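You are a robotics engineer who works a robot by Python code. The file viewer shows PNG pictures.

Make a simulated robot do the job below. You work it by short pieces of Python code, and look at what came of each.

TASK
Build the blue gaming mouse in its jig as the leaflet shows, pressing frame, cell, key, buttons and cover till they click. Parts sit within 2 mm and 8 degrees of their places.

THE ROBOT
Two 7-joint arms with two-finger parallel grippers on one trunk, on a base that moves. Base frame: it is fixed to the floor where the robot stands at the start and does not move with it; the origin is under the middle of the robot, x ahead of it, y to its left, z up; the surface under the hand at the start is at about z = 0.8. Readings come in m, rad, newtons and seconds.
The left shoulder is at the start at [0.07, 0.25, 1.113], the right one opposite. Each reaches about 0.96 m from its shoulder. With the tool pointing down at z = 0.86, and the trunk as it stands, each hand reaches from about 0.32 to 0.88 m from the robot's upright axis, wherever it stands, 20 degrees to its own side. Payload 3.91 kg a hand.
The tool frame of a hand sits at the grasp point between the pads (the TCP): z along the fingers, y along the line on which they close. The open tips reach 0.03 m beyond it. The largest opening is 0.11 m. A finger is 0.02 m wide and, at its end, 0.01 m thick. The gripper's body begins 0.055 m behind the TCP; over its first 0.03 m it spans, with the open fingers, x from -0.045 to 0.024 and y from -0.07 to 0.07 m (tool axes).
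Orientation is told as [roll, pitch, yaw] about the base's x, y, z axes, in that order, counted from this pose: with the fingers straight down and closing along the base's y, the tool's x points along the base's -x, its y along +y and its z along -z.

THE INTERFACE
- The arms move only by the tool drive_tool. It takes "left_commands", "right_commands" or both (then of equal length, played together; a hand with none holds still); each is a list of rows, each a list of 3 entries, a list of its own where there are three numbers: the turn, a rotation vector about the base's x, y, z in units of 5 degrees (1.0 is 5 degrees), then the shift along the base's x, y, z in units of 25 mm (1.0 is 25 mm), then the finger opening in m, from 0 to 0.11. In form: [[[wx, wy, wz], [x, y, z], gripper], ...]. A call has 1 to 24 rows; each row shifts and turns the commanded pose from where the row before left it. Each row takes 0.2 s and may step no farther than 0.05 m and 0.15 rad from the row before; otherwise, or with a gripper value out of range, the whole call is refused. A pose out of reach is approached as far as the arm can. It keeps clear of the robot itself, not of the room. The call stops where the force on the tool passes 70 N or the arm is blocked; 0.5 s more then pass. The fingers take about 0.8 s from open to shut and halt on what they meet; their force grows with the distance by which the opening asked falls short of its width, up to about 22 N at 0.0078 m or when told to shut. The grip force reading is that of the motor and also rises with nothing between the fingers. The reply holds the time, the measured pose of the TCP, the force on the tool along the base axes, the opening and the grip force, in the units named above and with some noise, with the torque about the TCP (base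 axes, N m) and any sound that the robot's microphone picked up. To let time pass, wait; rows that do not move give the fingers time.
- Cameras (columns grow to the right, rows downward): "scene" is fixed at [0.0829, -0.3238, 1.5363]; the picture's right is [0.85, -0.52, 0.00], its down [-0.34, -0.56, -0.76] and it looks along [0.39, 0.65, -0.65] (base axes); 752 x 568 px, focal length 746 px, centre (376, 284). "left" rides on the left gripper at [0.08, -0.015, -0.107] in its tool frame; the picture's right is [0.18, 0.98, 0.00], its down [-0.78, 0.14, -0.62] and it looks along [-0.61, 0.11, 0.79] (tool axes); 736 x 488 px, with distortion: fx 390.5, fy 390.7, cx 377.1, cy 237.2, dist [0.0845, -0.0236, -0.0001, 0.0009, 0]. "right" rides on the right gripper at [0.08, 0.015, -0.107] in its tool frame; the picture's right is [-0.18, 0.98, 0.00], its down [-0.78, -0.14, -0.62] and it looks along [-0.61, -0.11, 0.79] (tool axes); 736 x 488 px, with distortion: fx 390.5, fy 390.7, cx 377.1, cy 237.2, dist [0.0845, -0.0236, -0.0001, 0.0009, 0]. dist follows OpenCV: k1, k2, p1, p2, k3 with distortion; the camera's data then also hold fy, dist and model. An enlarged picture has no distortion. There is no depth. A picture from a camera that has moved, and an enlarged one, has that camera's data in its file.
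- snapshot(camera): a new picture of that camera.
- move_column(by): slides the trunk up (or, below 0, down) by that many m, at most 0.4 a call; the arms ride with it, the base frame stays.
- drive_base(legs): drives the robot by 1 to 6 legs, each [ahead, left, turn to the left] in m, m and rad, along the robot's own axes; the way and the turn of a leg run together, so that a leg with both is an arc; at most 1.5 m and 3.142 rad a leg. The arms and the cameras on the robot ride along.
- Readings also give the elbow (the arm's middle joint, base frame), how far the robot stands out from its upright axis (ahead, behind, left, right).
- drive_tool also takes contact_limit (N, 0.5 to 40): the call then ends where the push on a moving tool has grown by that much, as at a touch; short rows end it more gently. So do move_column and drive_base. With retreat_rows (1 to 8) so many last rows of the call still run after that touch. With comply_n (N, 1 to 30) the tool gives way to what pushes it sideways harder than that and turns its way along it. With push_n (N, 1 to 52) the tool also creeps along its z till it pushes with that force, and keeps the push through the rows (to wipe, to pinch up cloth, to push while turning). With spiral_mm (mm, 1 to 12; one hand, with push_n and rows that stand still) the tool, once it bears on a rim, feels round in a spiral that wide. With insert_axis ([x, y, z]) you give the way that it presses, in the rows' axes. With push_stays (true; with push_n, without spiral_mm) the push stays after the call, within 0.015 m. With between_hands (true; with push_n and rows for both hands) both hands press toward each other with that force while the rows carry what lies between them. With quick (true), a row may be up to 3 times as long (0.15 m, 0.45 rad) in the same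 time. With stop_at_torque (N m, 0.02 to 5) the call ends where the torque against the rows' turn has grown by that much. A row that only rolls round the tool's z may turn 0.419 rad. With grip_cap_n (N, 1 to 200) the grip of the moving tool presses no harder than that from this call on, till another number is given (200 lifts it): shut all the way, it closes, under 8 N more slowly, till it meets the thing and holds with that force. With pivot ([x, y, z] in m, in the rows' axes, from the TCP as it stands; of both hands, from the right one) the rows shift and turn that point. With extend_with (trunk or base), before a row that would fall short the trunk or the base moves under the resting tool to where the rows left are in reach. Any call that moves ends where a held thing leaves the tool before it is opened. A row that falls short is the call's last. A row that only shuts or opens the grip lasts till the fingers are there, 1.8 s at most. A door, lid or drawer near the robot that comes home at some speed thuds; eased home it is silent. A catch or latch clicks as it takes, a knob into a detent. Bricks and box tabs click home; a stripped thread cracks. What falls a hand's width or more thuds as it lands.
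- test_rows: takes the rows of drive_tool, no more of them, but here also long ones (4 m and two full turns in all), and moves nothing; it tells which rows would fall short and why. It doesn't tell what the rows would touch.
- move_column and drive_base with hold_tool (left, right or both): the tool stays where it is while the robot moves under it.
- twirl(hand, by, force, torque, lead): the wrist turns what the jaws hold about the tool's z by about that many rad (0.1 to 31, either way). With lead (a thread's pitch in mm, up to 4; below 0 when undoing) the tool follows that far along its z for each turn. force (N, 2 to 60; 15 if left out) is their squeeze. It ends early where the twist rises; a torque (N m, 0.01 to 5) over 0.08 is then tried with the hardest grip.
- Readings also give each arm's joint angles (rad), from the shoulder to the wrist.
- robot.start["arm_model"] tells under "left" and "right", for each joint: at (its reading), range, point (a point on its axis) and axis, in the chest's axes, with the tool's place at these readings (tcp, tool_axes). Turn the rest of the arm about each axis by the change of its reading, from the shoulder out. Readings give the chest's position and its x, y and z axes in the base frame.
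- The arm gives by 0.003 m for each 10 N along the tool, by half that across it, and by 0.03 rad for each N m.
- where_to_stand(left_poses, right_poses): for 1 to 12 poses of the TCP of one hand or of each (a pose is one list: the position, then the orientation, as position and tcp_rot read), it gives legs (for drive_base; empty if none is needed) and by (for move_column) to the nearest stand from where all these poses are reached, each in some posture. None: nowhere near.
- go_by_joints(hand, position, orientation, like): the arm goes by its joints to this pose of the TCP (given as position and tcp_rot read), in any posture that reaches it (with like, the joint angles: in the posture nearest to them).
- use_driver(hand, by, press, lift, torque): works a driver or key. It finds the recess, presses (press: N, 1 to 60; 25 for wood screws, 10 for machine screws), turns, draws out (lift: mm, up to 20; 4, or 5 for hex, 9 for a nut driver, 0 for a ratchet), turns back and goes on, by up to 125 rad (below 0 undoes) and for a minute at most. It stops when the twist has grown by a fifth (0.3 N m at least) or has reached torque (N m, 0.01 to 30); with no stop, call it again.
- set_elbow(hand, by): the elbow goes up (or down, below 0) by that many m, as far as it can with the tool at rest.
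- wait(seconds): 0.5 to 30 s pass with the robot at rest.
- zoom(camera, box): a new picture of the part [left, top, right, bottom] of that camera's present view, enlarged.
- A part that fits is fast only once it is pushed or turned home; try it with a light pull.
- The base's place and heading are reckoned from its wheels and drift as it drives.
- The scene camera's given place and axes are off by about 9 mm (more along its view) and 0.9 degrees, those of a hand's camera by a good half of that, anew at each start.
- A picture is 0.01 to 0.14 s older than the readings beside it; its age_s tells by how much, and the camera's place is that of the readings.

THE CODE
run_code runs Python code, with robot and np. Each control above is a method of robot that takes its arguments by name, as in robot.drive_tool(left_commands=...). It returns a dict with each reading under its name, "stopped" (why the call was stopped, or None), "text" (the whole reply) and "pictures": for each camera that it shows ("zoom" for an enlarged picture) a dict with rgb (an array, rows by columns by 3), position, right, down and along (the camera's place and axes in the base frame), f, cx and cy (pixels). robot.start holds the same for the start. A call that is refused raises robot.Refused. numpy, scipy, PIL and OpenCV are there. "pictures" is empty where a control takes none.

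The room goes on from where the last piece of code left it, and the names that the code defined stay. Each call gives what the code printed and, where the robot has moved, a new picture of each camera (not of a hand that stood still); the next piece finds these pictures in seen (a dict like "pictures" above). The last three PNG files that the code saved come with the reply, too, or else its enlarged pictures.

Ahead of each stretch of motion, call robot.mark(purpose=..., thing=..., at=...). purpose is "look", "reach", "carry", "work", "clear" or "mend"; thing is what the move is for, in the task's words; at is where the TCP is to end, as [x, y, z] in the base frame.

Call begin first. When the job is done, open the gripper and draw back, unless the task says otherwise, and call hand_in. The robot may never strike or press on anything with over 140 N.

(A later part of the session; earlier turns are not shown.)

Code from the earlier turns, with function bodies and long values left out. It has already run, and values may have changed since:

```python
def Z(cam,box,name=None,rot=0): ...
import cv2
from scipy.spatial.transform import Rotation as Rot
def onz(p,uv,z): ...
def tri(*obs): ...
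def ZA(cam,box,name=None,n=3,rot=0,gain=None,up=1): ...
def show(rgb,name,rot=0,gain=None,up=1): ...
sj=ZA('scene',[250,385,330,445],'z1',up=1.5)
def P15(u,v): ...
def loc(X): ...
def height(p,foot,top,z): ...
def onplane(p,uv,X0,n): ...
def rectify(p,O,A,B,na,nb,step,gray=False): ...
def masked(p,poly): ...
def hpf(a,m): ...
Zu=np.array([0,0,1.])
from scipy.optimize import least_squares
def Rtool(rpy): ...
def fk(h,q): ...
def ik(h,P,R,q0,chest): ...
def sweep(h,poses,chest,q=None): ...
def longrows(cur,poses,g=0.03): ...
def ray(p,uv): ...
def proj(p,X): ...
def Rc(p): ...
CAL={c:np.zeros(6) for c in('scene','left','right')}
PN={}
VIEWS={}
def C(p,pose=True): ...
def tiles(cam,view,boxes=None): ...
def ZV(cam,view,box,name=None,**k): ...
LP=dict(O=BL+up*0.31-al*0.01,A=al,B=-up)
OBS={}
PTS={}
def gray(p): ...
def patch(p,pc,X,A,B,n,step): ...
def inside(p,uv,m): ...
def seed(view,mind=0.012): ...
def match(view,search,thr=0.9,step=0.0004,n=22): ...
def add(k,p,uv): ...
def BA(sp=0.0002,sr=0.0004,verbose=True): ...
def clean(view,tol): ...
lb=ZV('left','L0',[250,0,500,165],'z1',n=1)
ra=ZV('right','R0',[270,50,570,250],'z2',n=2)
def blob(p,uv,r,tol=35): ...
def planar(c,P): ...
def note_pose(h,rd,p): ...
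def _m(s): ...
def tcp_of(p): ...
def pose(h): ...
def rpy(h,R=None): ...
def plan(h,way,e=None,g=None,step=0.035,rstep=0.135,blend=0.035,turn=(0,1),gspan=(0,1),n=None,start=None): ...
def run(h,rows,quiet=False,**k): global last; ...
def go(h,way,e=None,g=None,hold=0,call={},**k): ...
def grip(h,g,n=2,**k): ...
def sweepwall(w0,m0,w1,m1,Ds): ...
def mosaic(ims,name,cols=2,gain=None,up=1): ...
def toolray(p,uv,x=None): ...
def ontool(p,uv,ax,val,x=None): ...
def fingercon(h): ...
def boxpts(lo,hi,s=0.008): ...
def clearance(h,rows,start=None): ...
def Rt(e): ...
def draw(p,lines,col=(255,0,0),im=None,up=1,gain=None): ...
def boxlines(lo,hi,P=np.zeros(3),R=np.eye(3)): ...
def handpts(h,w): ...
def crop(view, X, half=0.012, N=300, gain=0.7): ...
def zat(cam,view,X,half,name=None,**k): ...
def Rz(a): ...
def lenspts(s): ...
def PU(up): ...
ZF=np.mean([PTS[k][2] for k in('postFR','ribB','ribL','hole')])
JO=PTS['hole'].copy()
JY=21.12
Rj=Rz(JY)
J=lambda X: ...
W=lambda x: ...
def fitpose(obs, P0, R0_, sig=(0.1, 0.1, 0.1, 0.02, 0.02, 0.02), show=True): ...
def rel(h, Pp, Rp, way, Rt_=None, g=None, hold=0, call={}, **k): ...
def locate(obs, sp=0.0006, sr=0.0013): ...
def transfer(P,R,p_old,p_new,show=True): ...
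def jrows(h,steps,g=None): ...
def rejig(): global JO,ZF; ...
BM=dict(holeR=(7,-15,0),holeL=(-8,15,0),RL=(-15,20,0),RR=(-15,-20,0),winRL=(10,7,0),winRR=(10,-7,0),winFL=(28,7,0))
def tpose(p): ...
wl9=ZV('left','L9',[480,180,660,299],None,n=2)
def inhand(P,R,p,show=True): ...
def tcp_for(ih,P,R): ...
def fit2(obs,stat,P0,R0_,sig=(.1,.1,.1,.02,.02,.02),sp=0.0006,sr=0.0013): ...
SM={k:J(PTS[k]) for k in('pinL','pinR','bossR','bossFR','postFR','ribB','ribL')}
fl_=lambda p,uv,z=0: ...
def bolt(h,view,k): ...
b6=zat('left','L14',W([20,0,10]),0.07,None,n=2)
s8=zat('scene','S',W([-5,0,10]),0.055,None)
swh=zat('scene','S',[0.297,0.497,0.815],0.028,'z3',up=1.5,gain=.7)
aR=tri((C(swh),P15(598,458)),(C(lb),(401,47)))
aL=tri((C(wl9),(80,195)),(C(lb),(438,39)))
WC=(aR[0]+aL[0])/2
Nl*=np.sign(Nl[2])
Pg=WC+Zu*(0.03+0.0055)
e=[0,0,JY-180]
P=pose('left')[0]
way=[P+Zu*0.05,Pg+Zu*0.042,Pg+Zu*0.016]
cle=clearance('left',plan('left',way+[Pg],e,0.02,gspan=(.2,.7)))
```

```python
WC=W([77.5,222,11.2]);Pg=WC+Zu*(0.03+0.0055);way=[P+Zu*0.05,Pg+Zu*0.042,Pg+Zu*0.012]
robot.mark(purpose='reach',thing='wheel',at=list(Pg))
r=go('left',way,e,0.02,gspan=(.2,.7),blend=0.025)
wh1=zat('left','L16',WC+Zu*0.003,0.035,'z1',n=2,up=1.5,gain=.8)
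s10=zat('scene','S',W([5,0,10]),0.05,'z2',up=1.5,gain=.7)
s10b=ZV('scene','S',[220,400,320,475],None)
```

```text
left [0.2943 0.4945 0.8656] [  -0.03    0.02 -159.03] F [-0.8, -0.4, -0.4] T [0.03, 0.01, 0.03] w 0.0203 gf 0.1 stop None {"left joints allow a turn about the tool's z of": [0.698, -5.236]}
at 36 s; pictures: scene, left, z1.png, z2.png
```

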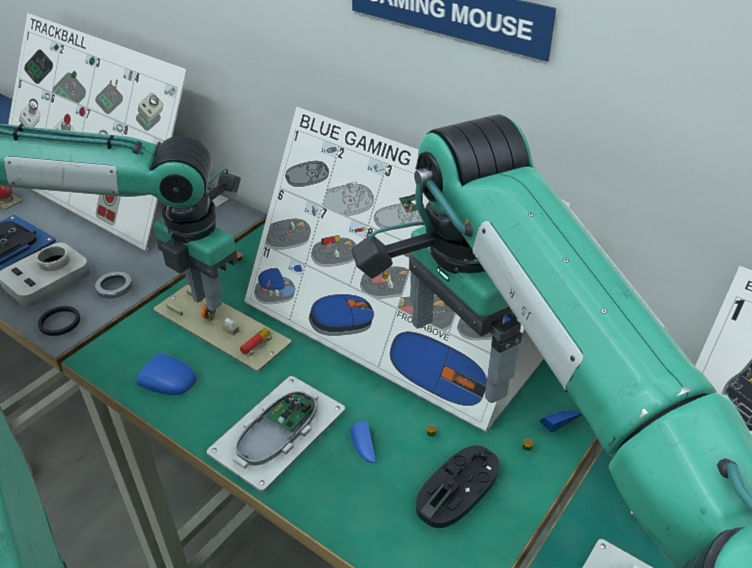

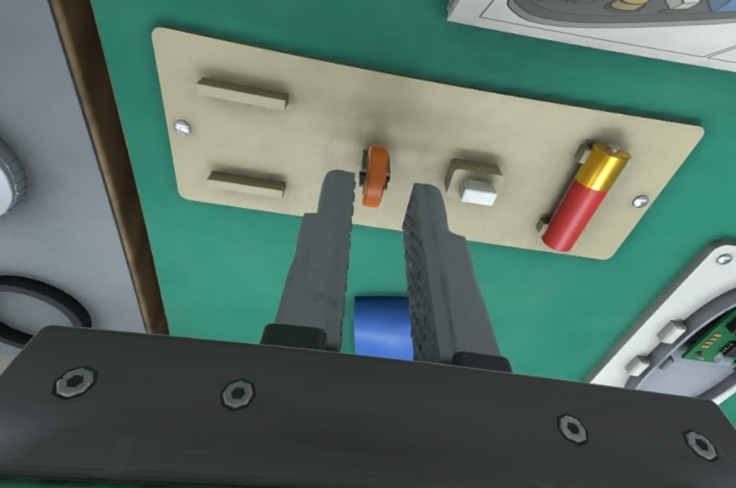

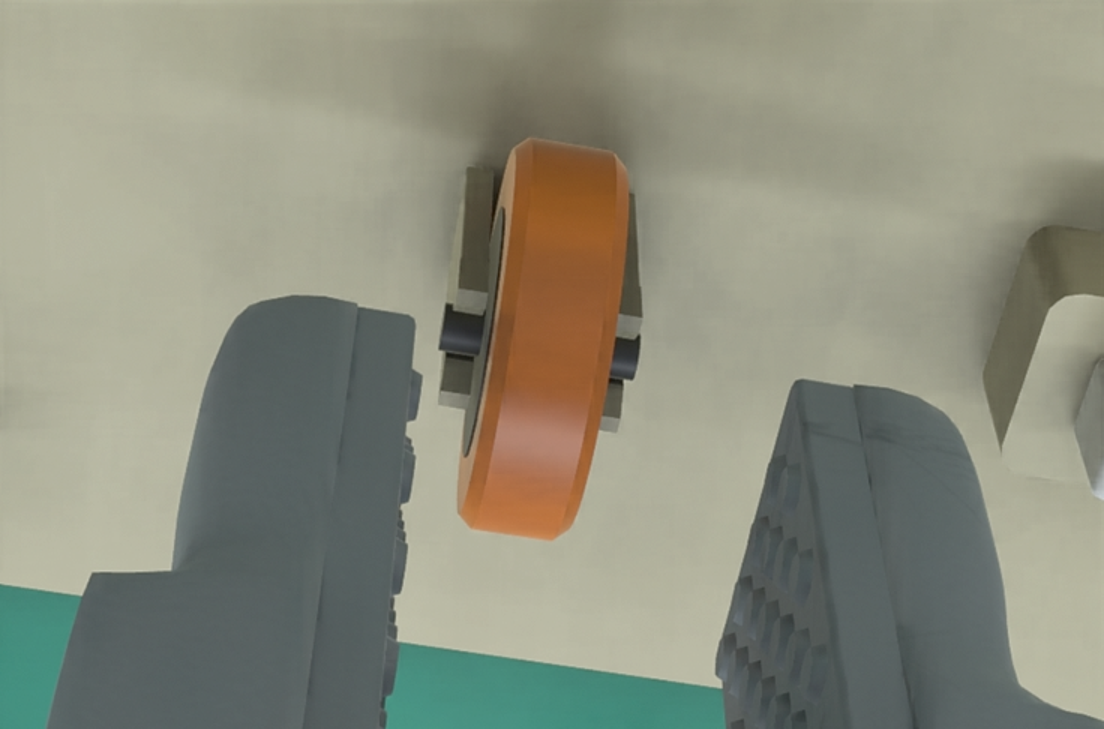

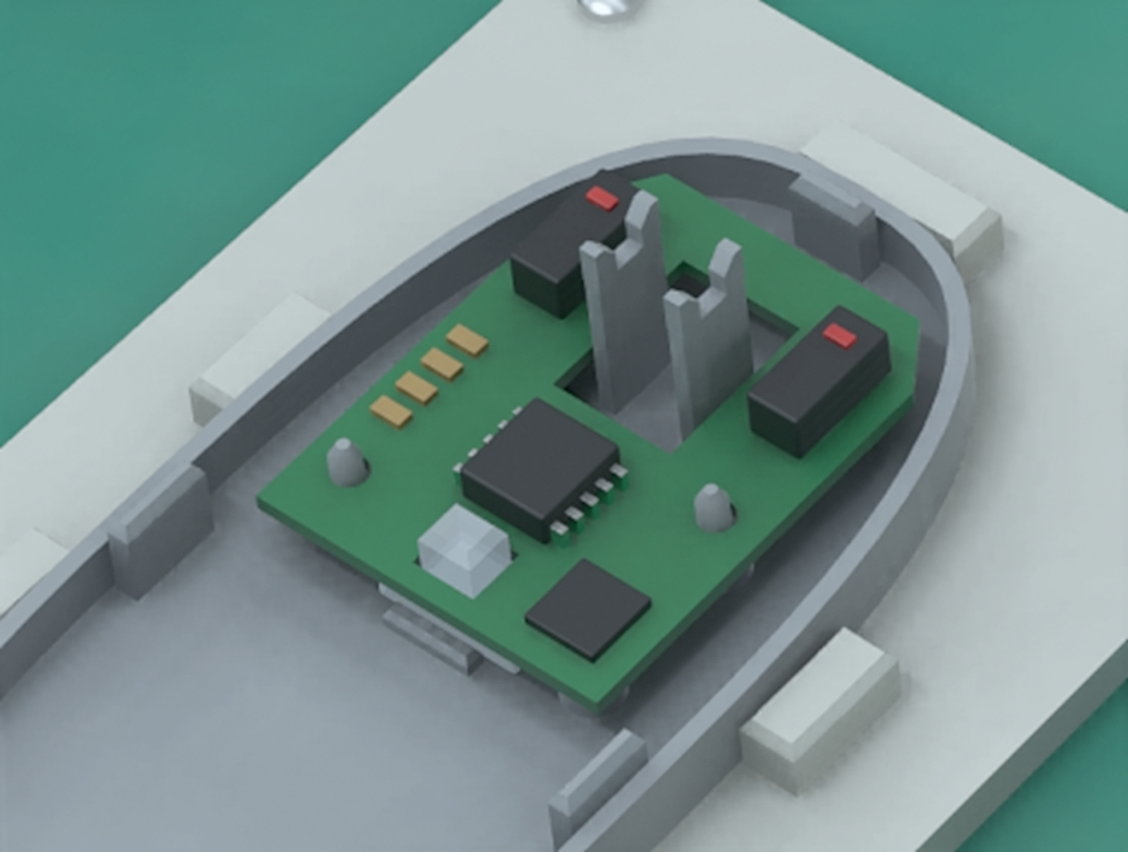

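```python
tiles('left','L16');match('L16',10,0.92)
for k,a,b in[('wrF',(627,382),(629,325)),('wrR',(532,446),(609,424)),('axR',(598,458),(638,359))]: add(k,swh,P15(*a));add(k,wh1,P15(*b))
add('axL',wh1,P15(441,326));add('axL',wl9,(80,195))
BA(0.0006,0.0013,verbose=False);rejig();print({k:np.round(v*1000,1) for k,v in CAL.items()},PN['L16']*1000)
def perr(k): return tri(*[(C(p),uv) for p,uv in OBS[k].values()])[1]
for k in('wrF','wrR','axR','axL','boltFL','boltFR','blkNR'): print(k,np.round(J(PTS[k]),2),perr(k))
obs=[(s10,P15(*uv),SM[k]) for k,uv in dict(pinL=(343,444),pinR=(712,489),tabLr=(137,598),tabLf=(215,527),ribBo=(469,673),ribBl=(383,621),postLtop=(593,248),postLtopF=(645,198),postRtop=(677,296),postRtopF=(728,246)).items()]
PLANAR=(1e-4,1e-4,.1,.005,.005,1e-5)
Ps,Rs=fit2(obs,[],JO,Rj,sig=PLANAR)
obs=[(s10,P15(*uv),BM[k]) for k,uv in dict(RL=(257,497),RR=(597,703),winRL=(555,384),winRR=(672,452),winFL=(685,261),redL=(602,198),redR=(840,335)).items()]
fit2(obs,[],W([0,0,6.6]),Rj,sig=PLANAR)
print(J(tpose(wh1)[0]))
```

```text
L16 0 
JO [0.3017 0.2608 0.8072]
{'scene': array([ 11.9,   6.5,  16.7,  -5.9,  -4.8, -14.2]), 'left': array([-1.6, -1.4, -3.2, -0.8, -6.7, 10.8]), 'right': array([-2.6,  1.6, -8.5, -0.6, -0.1, -8.9])} [-0.1262  0.3504  0.0685  0.5008  0.1515 -0.0246]
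wrF [ 81.4  217.19  14.52] [0.19, 0.19]
wrR [ 73.97 217.26  14.59] [0.08, 0.08]
axR [ 77.47 215.93  11.78] [0.01, 0.01]
axL [ 77.88 228.76  12.39] [0.02, 0.02]
boltFL [53.68 39.76 -0.87] [0.0, 0.0]
boltFR [ 53.82 -39.93  -1.02] [0.06, 0.02, 0.06]
blkNR [ 51.73 -10.35  -1.6 ] [0.09, 0.09]
fit J [ 0.02  0.21 -0.  ] rpy [-0.    0.    0.87] res [0.03 0.08 0.14 0.23 0.23 0.26 0.13 0.12 0.04 0.11] {}
fit J [0.38 0.1  6.6 ] rpy [-0.   -0.    0.75] res [0.15 0.23 0.2  0.1  0.17 0.14 0.18] {}
[ 77.2878 220.1433  58.5223]
at 36 s; pictures: 475_zoom.png, 476_zoom.png, 477_zoom.png
```

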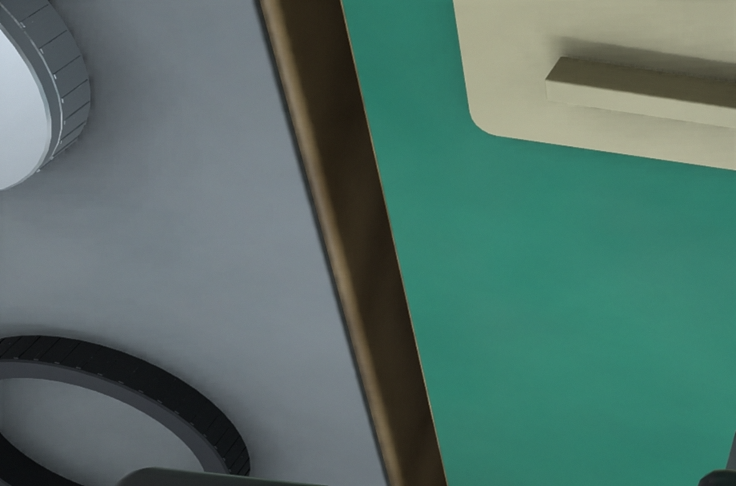

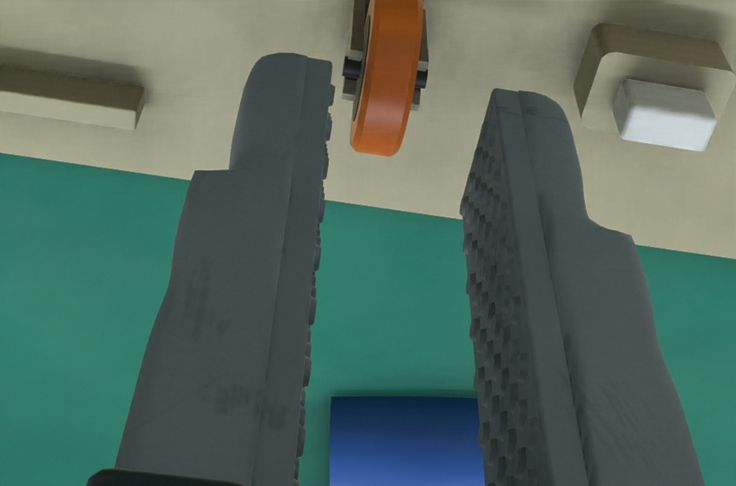

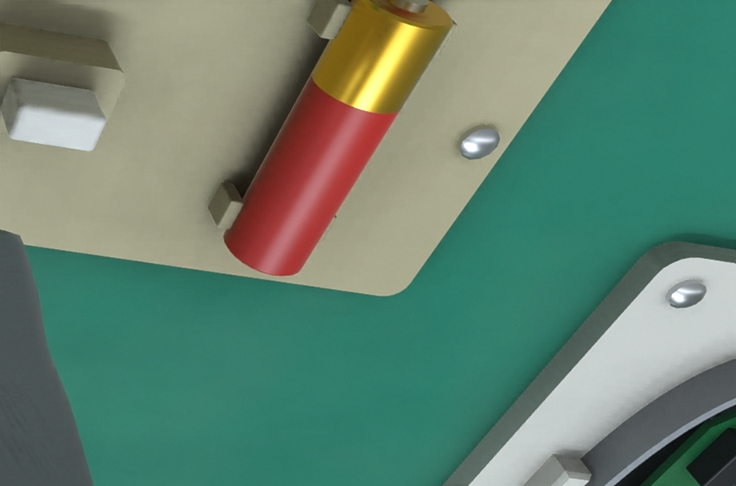

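```python
WC=W([77.6,222.2,11.9]);Pg=WC+Zu*0.035
r=go('left',[Pg+Zu*0.006,Pg],e,0.014,start=tpose(wh1))
r=grip('left',0.0,grip_cap_n=9)
wh2=zat('left','L17',WC+Zu*0.003,0.035,'z3',n=1,gain=.8)
assert 0.005<r['left_gripper_width']<0.009
WT=Ps+Rs@np.array([19.05,0,19.0])/1000
T=WT+Zu*0.035;robot.mark(purpose='carry',thing='wheel',at=list(T))
r=rel('left',WC,Rj,[WC+Zu*0.05,WT+Zu*0.045,WT+Zu*0.018],Rs,blend=0.025)
wh3=zat('left','L18',WT+Zu*0.006,0.04,'z1',n=2,up=1.5,gain=.8)
s11=zat('scene','S',WT+Zu*0.008,0.035,'z2',up=1.5,gain=.7)
```

```text
left [0.2951 0.4979 0.8542] [   0.07   -0.12 -158.54] F [0.2, 0.8, -0.2] T [0.02, -0.01, -0.01] w 0.013 gf 0.1 stop None {"left joints allow a turn about the tool's z of": [0.698, -5.236]}
left [0.295  0.4973 0.8546] [  -0.09    0.07 -158.61] F [0.2, -1.2, 0.7] T [-0.03, -0.06, 0.05] w 0.0064 gf 19.3 stop None {'left_mean force': [0.07, -0.32, 0.32], 'right_mean force': [-0.23, 0.07, -0.1], "left joints allow a turn about the tool's z of": [0.698, -5.236]}
left [0.32   0.2701 0.879 ] [  -0.24   -0.04 -158.07] F [0.7, 0.1, -0.8] T [0.0, 0.01, -0.02] w 0.0063 gf 19.4 stop None {"left joints allow a turn about the tool's z of": [1.396, -4.712]}
at 40 s; pictures: scene, left, z3.png, z1.png, z2.png
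```

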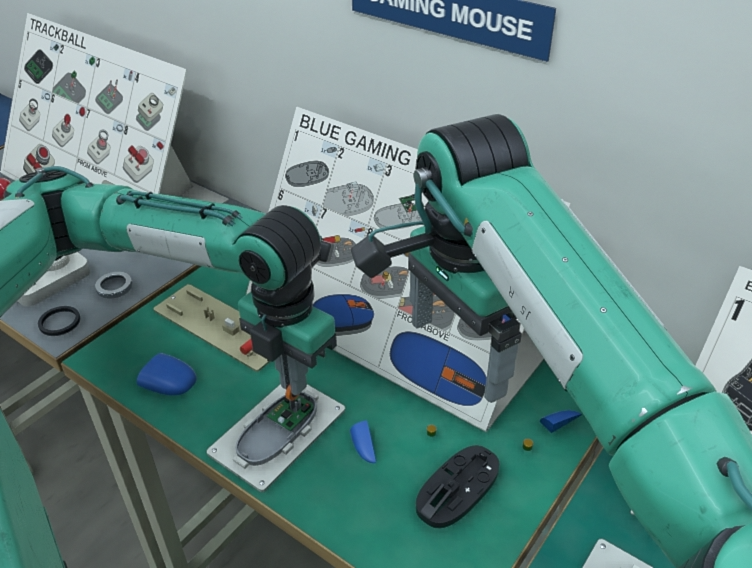

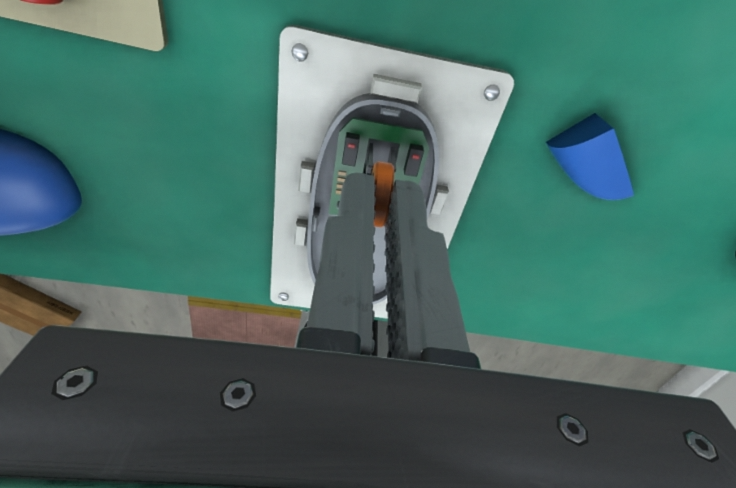

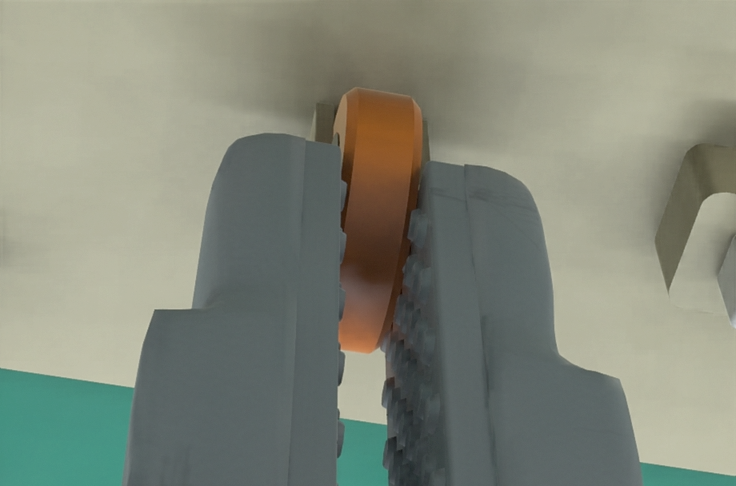

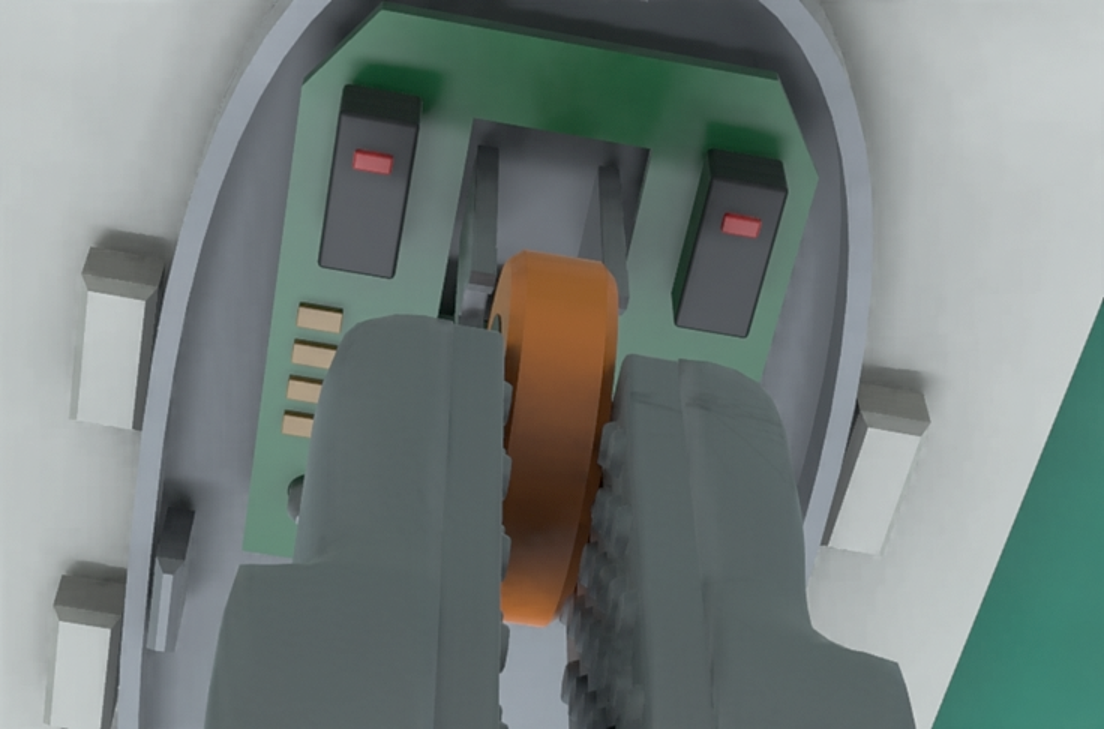

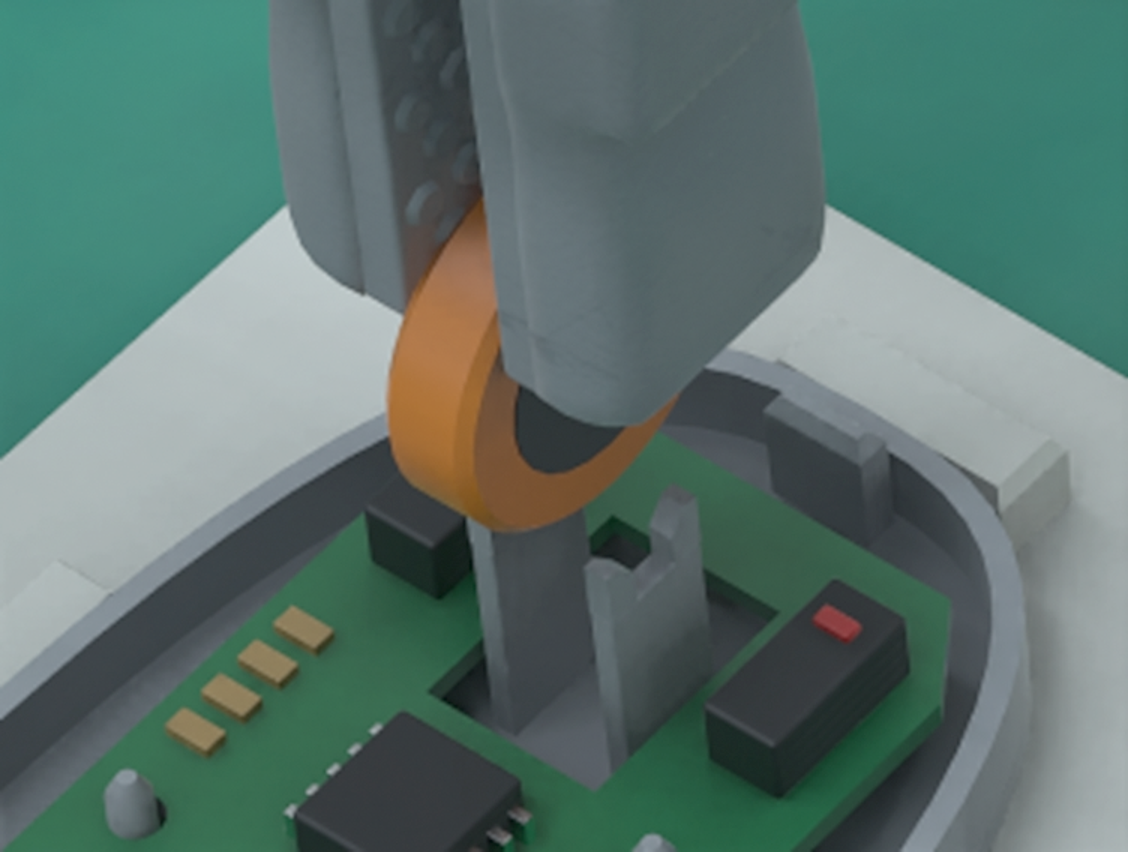

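```python
from scipy.spatial import ConvexHull
def hulld(pc,X,uv):
    h=ConvexHull(proj(pc,X)).equations;return (np.array(uv)@h[:,:2].T+h[:,2]).max(1)*((X.mean(0)-pc['position'])@pc['along'])/pc['f']*1000
def revolve(prof,axis,n=90):
    a=np.linspace(0,2*np.pi,n,endpoint=False);o=[i for i in range(3) if i!=axis];out=[]
    for t,r in prof:
        X=np.zeros((n,3));X[:,axis]=t;X[:,o[0]]=r*np.cos(a);X[:,o[1]]=r*np.sin(a);out.append(X)
    return np.vstack(out)
def edgepts(p,score,thr,keep=None,step=6):
    s=cv2.GaussianBlur(score(p['rgb'].astype(np.float32)),(0,0),1);s=cv2.resize(s,None,fx=3,fy=3,interpolation=cv2.INTER_CUBIC)
    cs=cv2.findContours((s>thr).astype(np.uint8),cv2.RETR_EXTERNAL,cv2.CHAIN_APPROX_NONE)[0];c=max(cs,key=cv2.contourArea)[::3*step,0]
    uv=(c+.5)/3-.5
    return uv if keep is None else uv[[bool(keep(*((x+.5)*1.5))) for x in uv]]
def fitsil(sets,model,P0,R0_,sig=(.005,.005,.005,.01,.01,.01),par=(),psig=(),pts=()):
    sets=[(C(p),uv) for p,uv in sets];pri=np.r_[sig,psig];rs=[(ray(C(p),uv),np.array(m,float)*1e-3) for p,uv,m in pts]
    def f(x):
        R=Rot.from_rotvec(x[:3]).as_matrix()@R0_;X=P0+x[3:6]+model(np.array(par)+x[6:])@R.T/1000
        return np.concatenate([hulld(pc,X,uv)/0.15 for pc,uv in sets]+[np.cross(P0+x[3:6]+R@m-o,dd)/7e-5 for (o,dd),m in rs]+[x/pri])
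    s=least_squares(f,np.zeros(len(pri)),x_scale=np.r_[[1e-2]*3,[1e-3]*3,np.ones(len(par))],loss='soft_l1',diff_step=None)
    R=Rot.from_rotvec(s.x[:3]).as_matrix()@R0_;P=P0+s.x[3:6];e=s.fun[:-len(pri)]*.15;fitsil.par=np.array(par)+s.x[6:]
    print('sil J',np.round(J(P),2),'rpy',np.round(Rot.from_matrix(Rj.T@R).as_euler('xyz',degrees=True),2),'par',np.round(fitsil.par,2),'n',len(e),'med/max',np.round([np.median(abs(e)),abs(e).max()],2))
    return P,R
wheelM=lambda q:revolve([(-q[1],q[0]-.8),(-q[1]+.8,q[0]),(q[1]-.8,q[0]),(q[1],q[0]-.8)],1)
A15=lambda L_:np.array([P15(*x) for x in L_])
fitsil([(wh1,A15([(531,138),(570,143),(614,151),(628,180),(622,280),(600,420),(578,515),(556,541),(510,535),(470,528),(457,500),(505,170)])),(swh,A15([(347,480),(360,385),(420,290),(500,229),(565,213),(650,250),(712,360),(690,460),(495,622),(410,588),(362,540)]))],wheelM,WC,Rj,par=[12,3.5],psig=[1,1]);WP=fitsil.par
Pbd,Rbd=W([0.38,0.1,6.6]),Rz(JY+.75)
for k in BM: PTS['B'+k]=Pbd+Rbd@BM[k]/1000
locate([(wh3,P15(372,163),'BredL'),(wh3,P15(741,227),'BredR'),(wh3,P15(474,118),'BwinFL'),(wh3,P15(243,551),'BRL'),(wh3,P15(930,421),'blkFRf'),(wh3,P15(480,289),Ps+Rs@SM['postLtopF']/1000)])
Pw,Rw=fitsil([(wh3,A15([(524,250),(565,255),(603,261),(617,290),(615,350),(498,280),(510,624),(548,627)])),(s11,A15([(389,415),(398,340),(440,250),(400,470),(450,505),(510,531),(570,513),(640,455)]))],wheelM,WT+Zu*.018,Rs,par=WP,psig=[.01,.01])
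ihw=inhand(Pw,Rw,wh3);print(J(WT),rpy('left',tpose(wh3)[1]))
print('post',J(tri((C(wh3),P15(480,289)),(C(s10),P15(645,198)))[0]),J(Ps+Rs@SM['postLtopF']/1000),J(onz(C(wh3),P15(498,148),ZF)),J(onz(C(wh3),P15(599,166),ZF)))
```

```text
sil J [ 77.6  222.24  11.66] rpy [-0.01  0.01  0.08] par [12.45  3.45] n 23 med/max [0.1  0.28]
L18 [-2.67  1.09  4.38  0.89 -0.03 -0.35] res [0.21 0.12 0.15 0.13 0.33 0.56]
sil J [19.24  1.04 36.29] rpy [ 0.03 -0.    0.82] par [12.45  3.45] n 16 med/max [0.08 0.18]
in hand [-1.2   0.02 36.02] [   0.01   -0.15 -179.83]
[19.0632  0.5032 18.9999] [  -0.0168   -0.1509 -158.231 ]
post [22.2591  5.3648 21.8406] [22.6481  5.5324 21.513 ] [23.1905  4.5673  0.    ] [23.229  -3.6518  0.    ]
at 40 s; pictures: none, as the robot has not moved
```

```python
r=run('left',jrows('left',[(-0.18,-0.6,-1.5),(0,0,-2.5),(0,0,-3),(0,0,-3),(0,0,-2.3)]),contact_limit=3)
wh4=zat('left','L19',WT+Zu*0.003,0.04,'z1',n=2,up=1.5,gain=.8)
s12=zat('scene','S',WT,0.03,'z2',up=1.5,gain=.7)
```

```text
left [0.3212 0.2686 0.8671] [  -0.18   -0.12 -158.07] F [0.3, 0.1, 0.1] T [-0.01, -0.01, 0.0] w 0.0063 gf 19.6 stop None {"left joints allow a turn about the tool's z of": [1.396, -4.712]}
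at 42 s; pictures: scene, left, z1.png, z2.png
```

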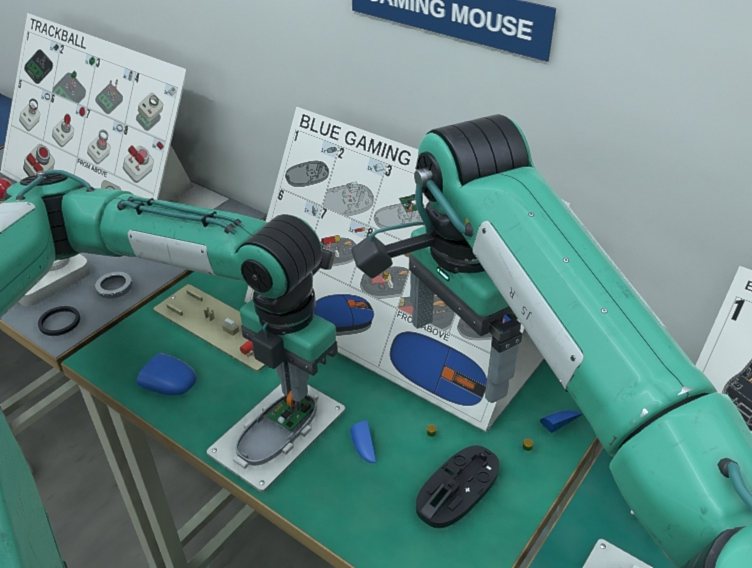

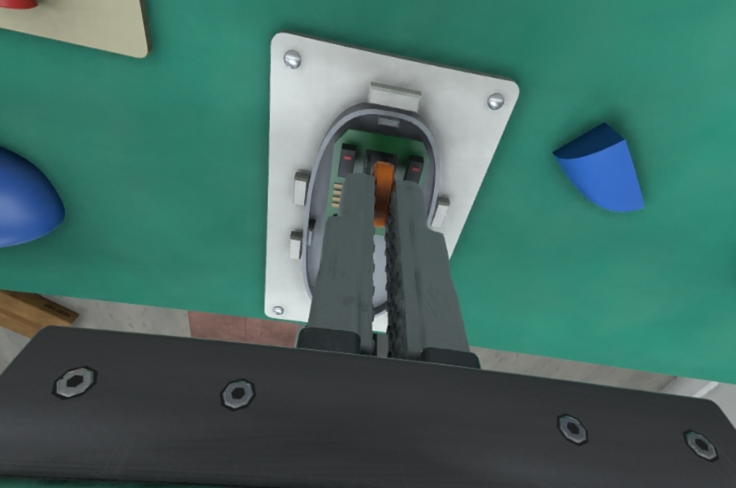

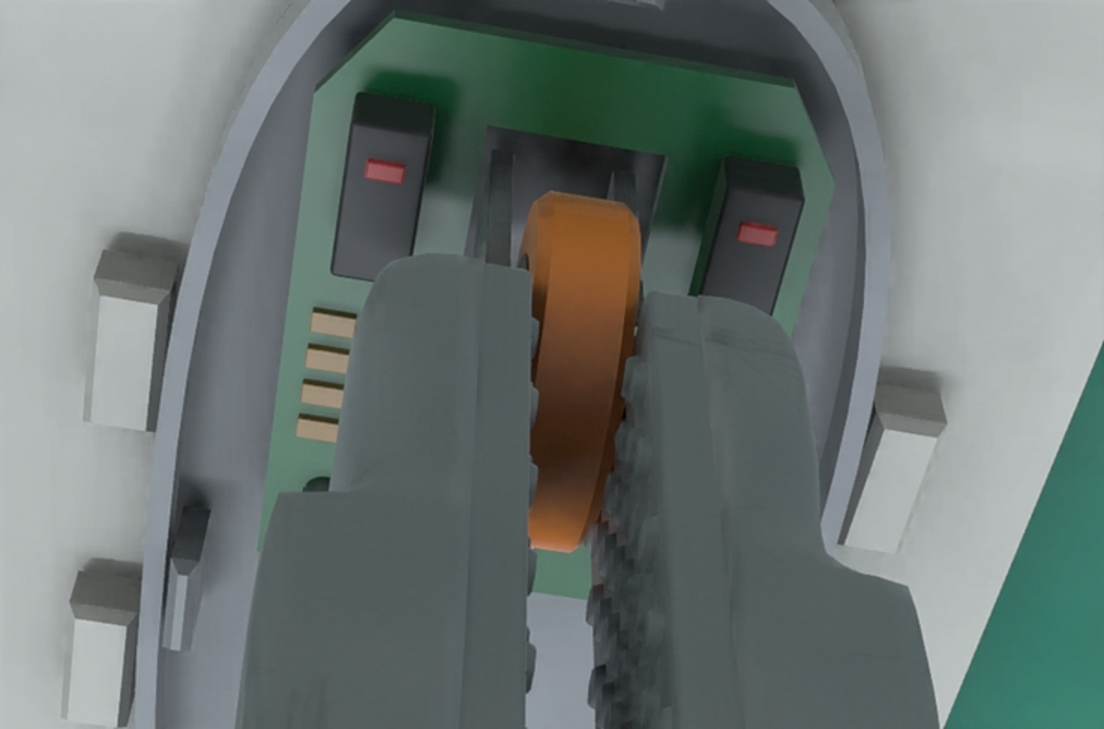

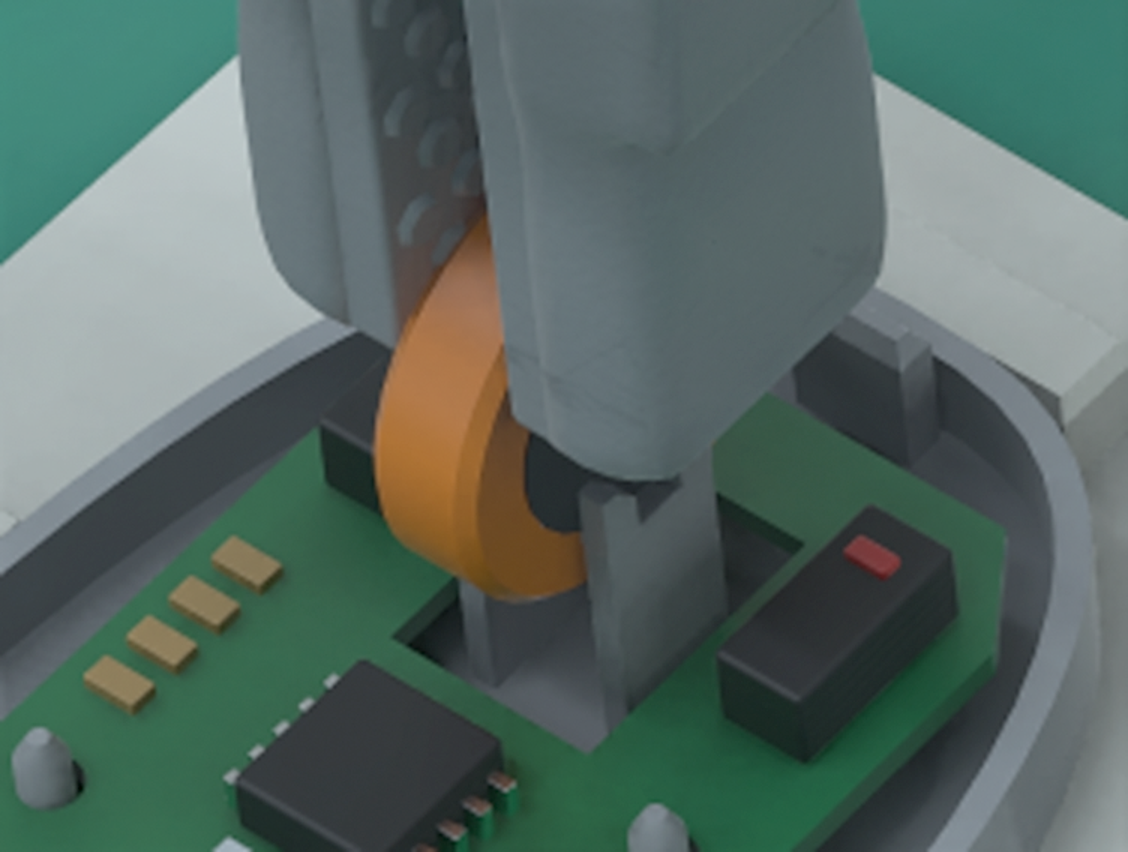

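```python
Pbd2,Rbd2=fit2([(s12,P15(*uv),BM[k]) for k,uv in dict(winRL=(392,636),winRR=(592,753),redR=(873,555)).items()]+[(s12,P15(40,736),(Ps+Rs@SM['pinL']/1000-Pbd)@Rbd*1000),(s12,P15(657,811),(Ps+Rs@SM['pinR']/1000-Pbd)@Rbd*1000)],[],Pbd,Rbd,sig=PLANAR)
for k in BM: PTS['B'+k]=Pbd2+Rbd2@BM[k]/1000
locate([(wh4,P15(384,172),'BredL'),(wh4,P15(757,236),'BredR'),(wh4,P15(488,125),'BwinFL'),(wh4,P15(258,550),'BRL')])
Pw,Rw=fitsil([(wh4,A15([(551,191),(590,196),(626,203),(640,235),(638,290),(527,220),(540,549),(573,552)])),(s12,A15([(375,465),(390,370),(445,265),(392,535),(450,572),(515,601),(575,587)]))],wheelM,WT+Zu*.005,Rs,par=WP,psig=[.01,.01])
WT2=Pbd2+Rbd2@Rbd.T@(WT-Pbd);print(J(WT2),J(WT2)-J(Pw));ihw=inhand(Pw,Rw,wh4)
```

```text
fit J [0.46 0.01 6.6 ] rpy [-0.    0.    0.93] res [0.1  0.07 0.08 0.06 0.04] {}
L19 [-0.42 -0.19 -0.01  0.19  0.95  0.17] res [0.11 0.06 0.08 0.05]
sil J [19.09  0.08 24.94] rpy [ 0.06 -0.    0.77] par [12.45  3.45] n 15 med/max [0.09 0.15]
[19.1447  0.4747 18.9999] [ 0.0566  0.3958 -5.9412]
in hand [-0.93 -0.02 35.51] [ -0.12  -0.15 179.97]
at 42 s; pictures: none, as the robot has not moved
```

```python
r=run('left',jrows('left',[(0.05,0.3,-1.2),(0,0,-1.5),(0,0,-1.3),(0,0,-1),(0,0,-0.8)]),contact_limit=2.5)
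s13=zat('scene','S',WT,0.03,'z2',up=1.5,gain=.7)
wh5=zat('left','L20',WT+Zu*0.003,0.04,'z1',n=1,up=1.5,gain=.8)
```

```text
left [0.3207 0.2681 0.8617] [  -0.22   -0.08 -158.08] F [0.2, 0.0, -0.4] T [-0.01, 0.01, 0.03] w 0.0063 gf 19.4 stop None {"left joints allow a turn about the tool's z of": [1.396, -4.712]}
at 43 s; pictures: scene, left, z2.png, z1.png
```

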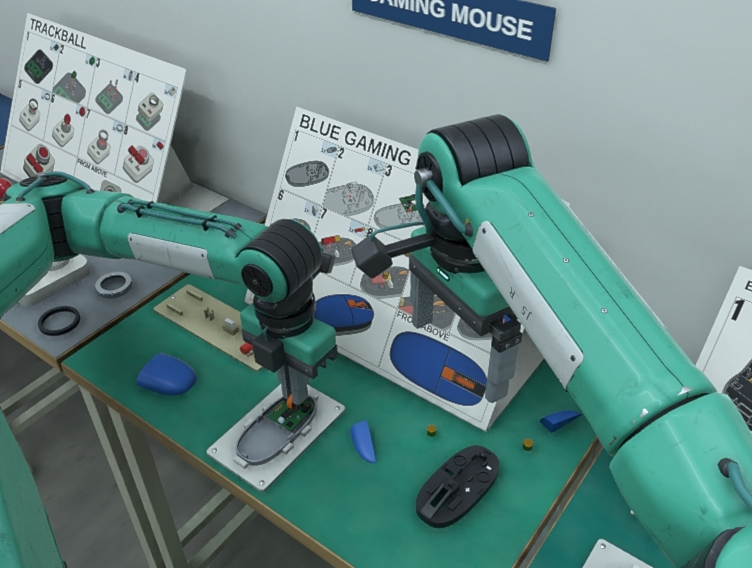

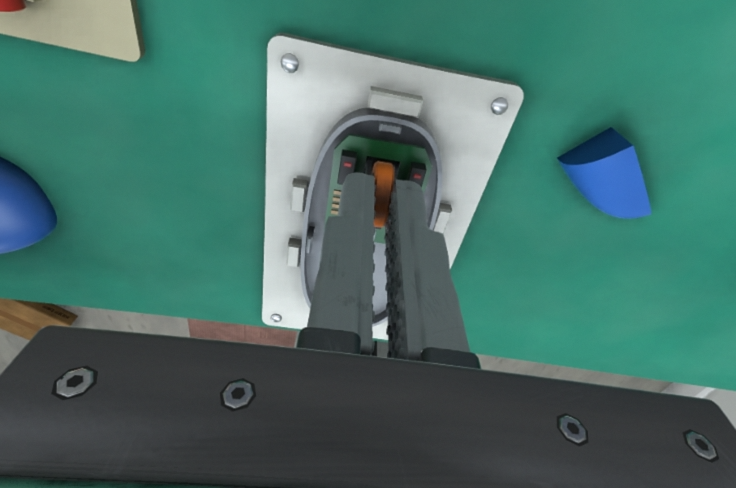

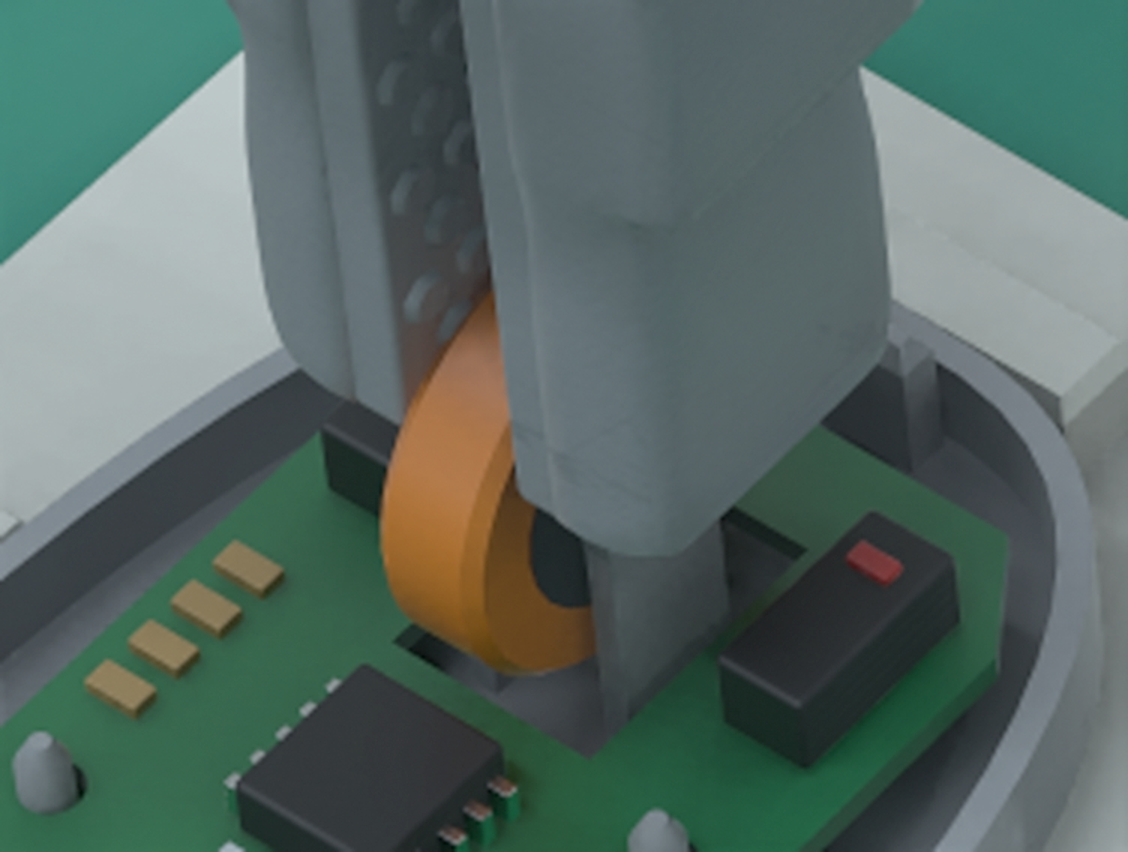

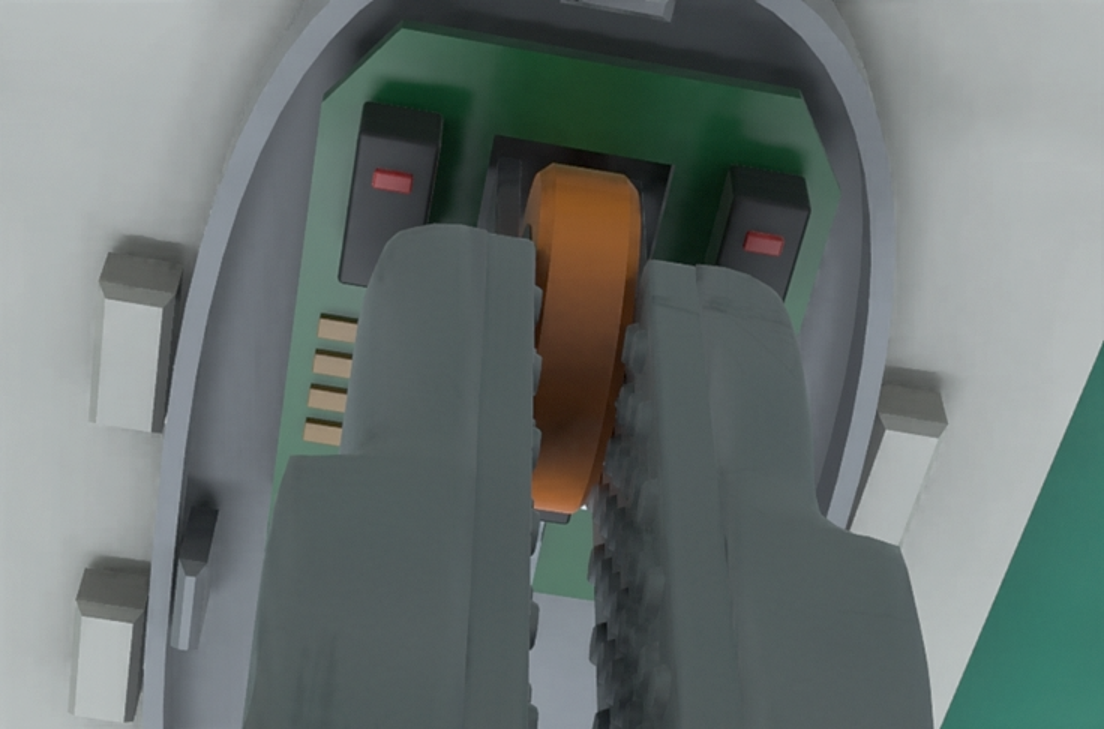

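```python
sf=ZV('scene','S',[398,440,518,531],'z1',n=5,up=1.5,gain=.55)
rf=ZV('right','R0b',[260,0,480,146],'z2',n=4,up=1.5,gain=.6)
finR=[ZV('right','R0b',[190,175,290,241],None,n=2),ZV('right','R0b',[485,125,585,191],None,n=2)]
scrR=[ZV('right','R0b',[u-30,v-20,u+30,v+20],None,n=2) for u,v in[(140,354),(237,343),(486,316),(604,305)]]
mosaic([draw(p,[],gain=.7) for p in finR]+[np.vstack([np.hstack([cv2.resize(p['rgb'],(368,243)) for p in scrR[i:i+2]]) for i in(0,2)])],'z3')
tiles('right','R0b',[[420,0,736,209],[420,150,736,359],[270,50,570,250]]);
```

```text
at 43 s; pictures: z1.png, z2.png, z3.png
```

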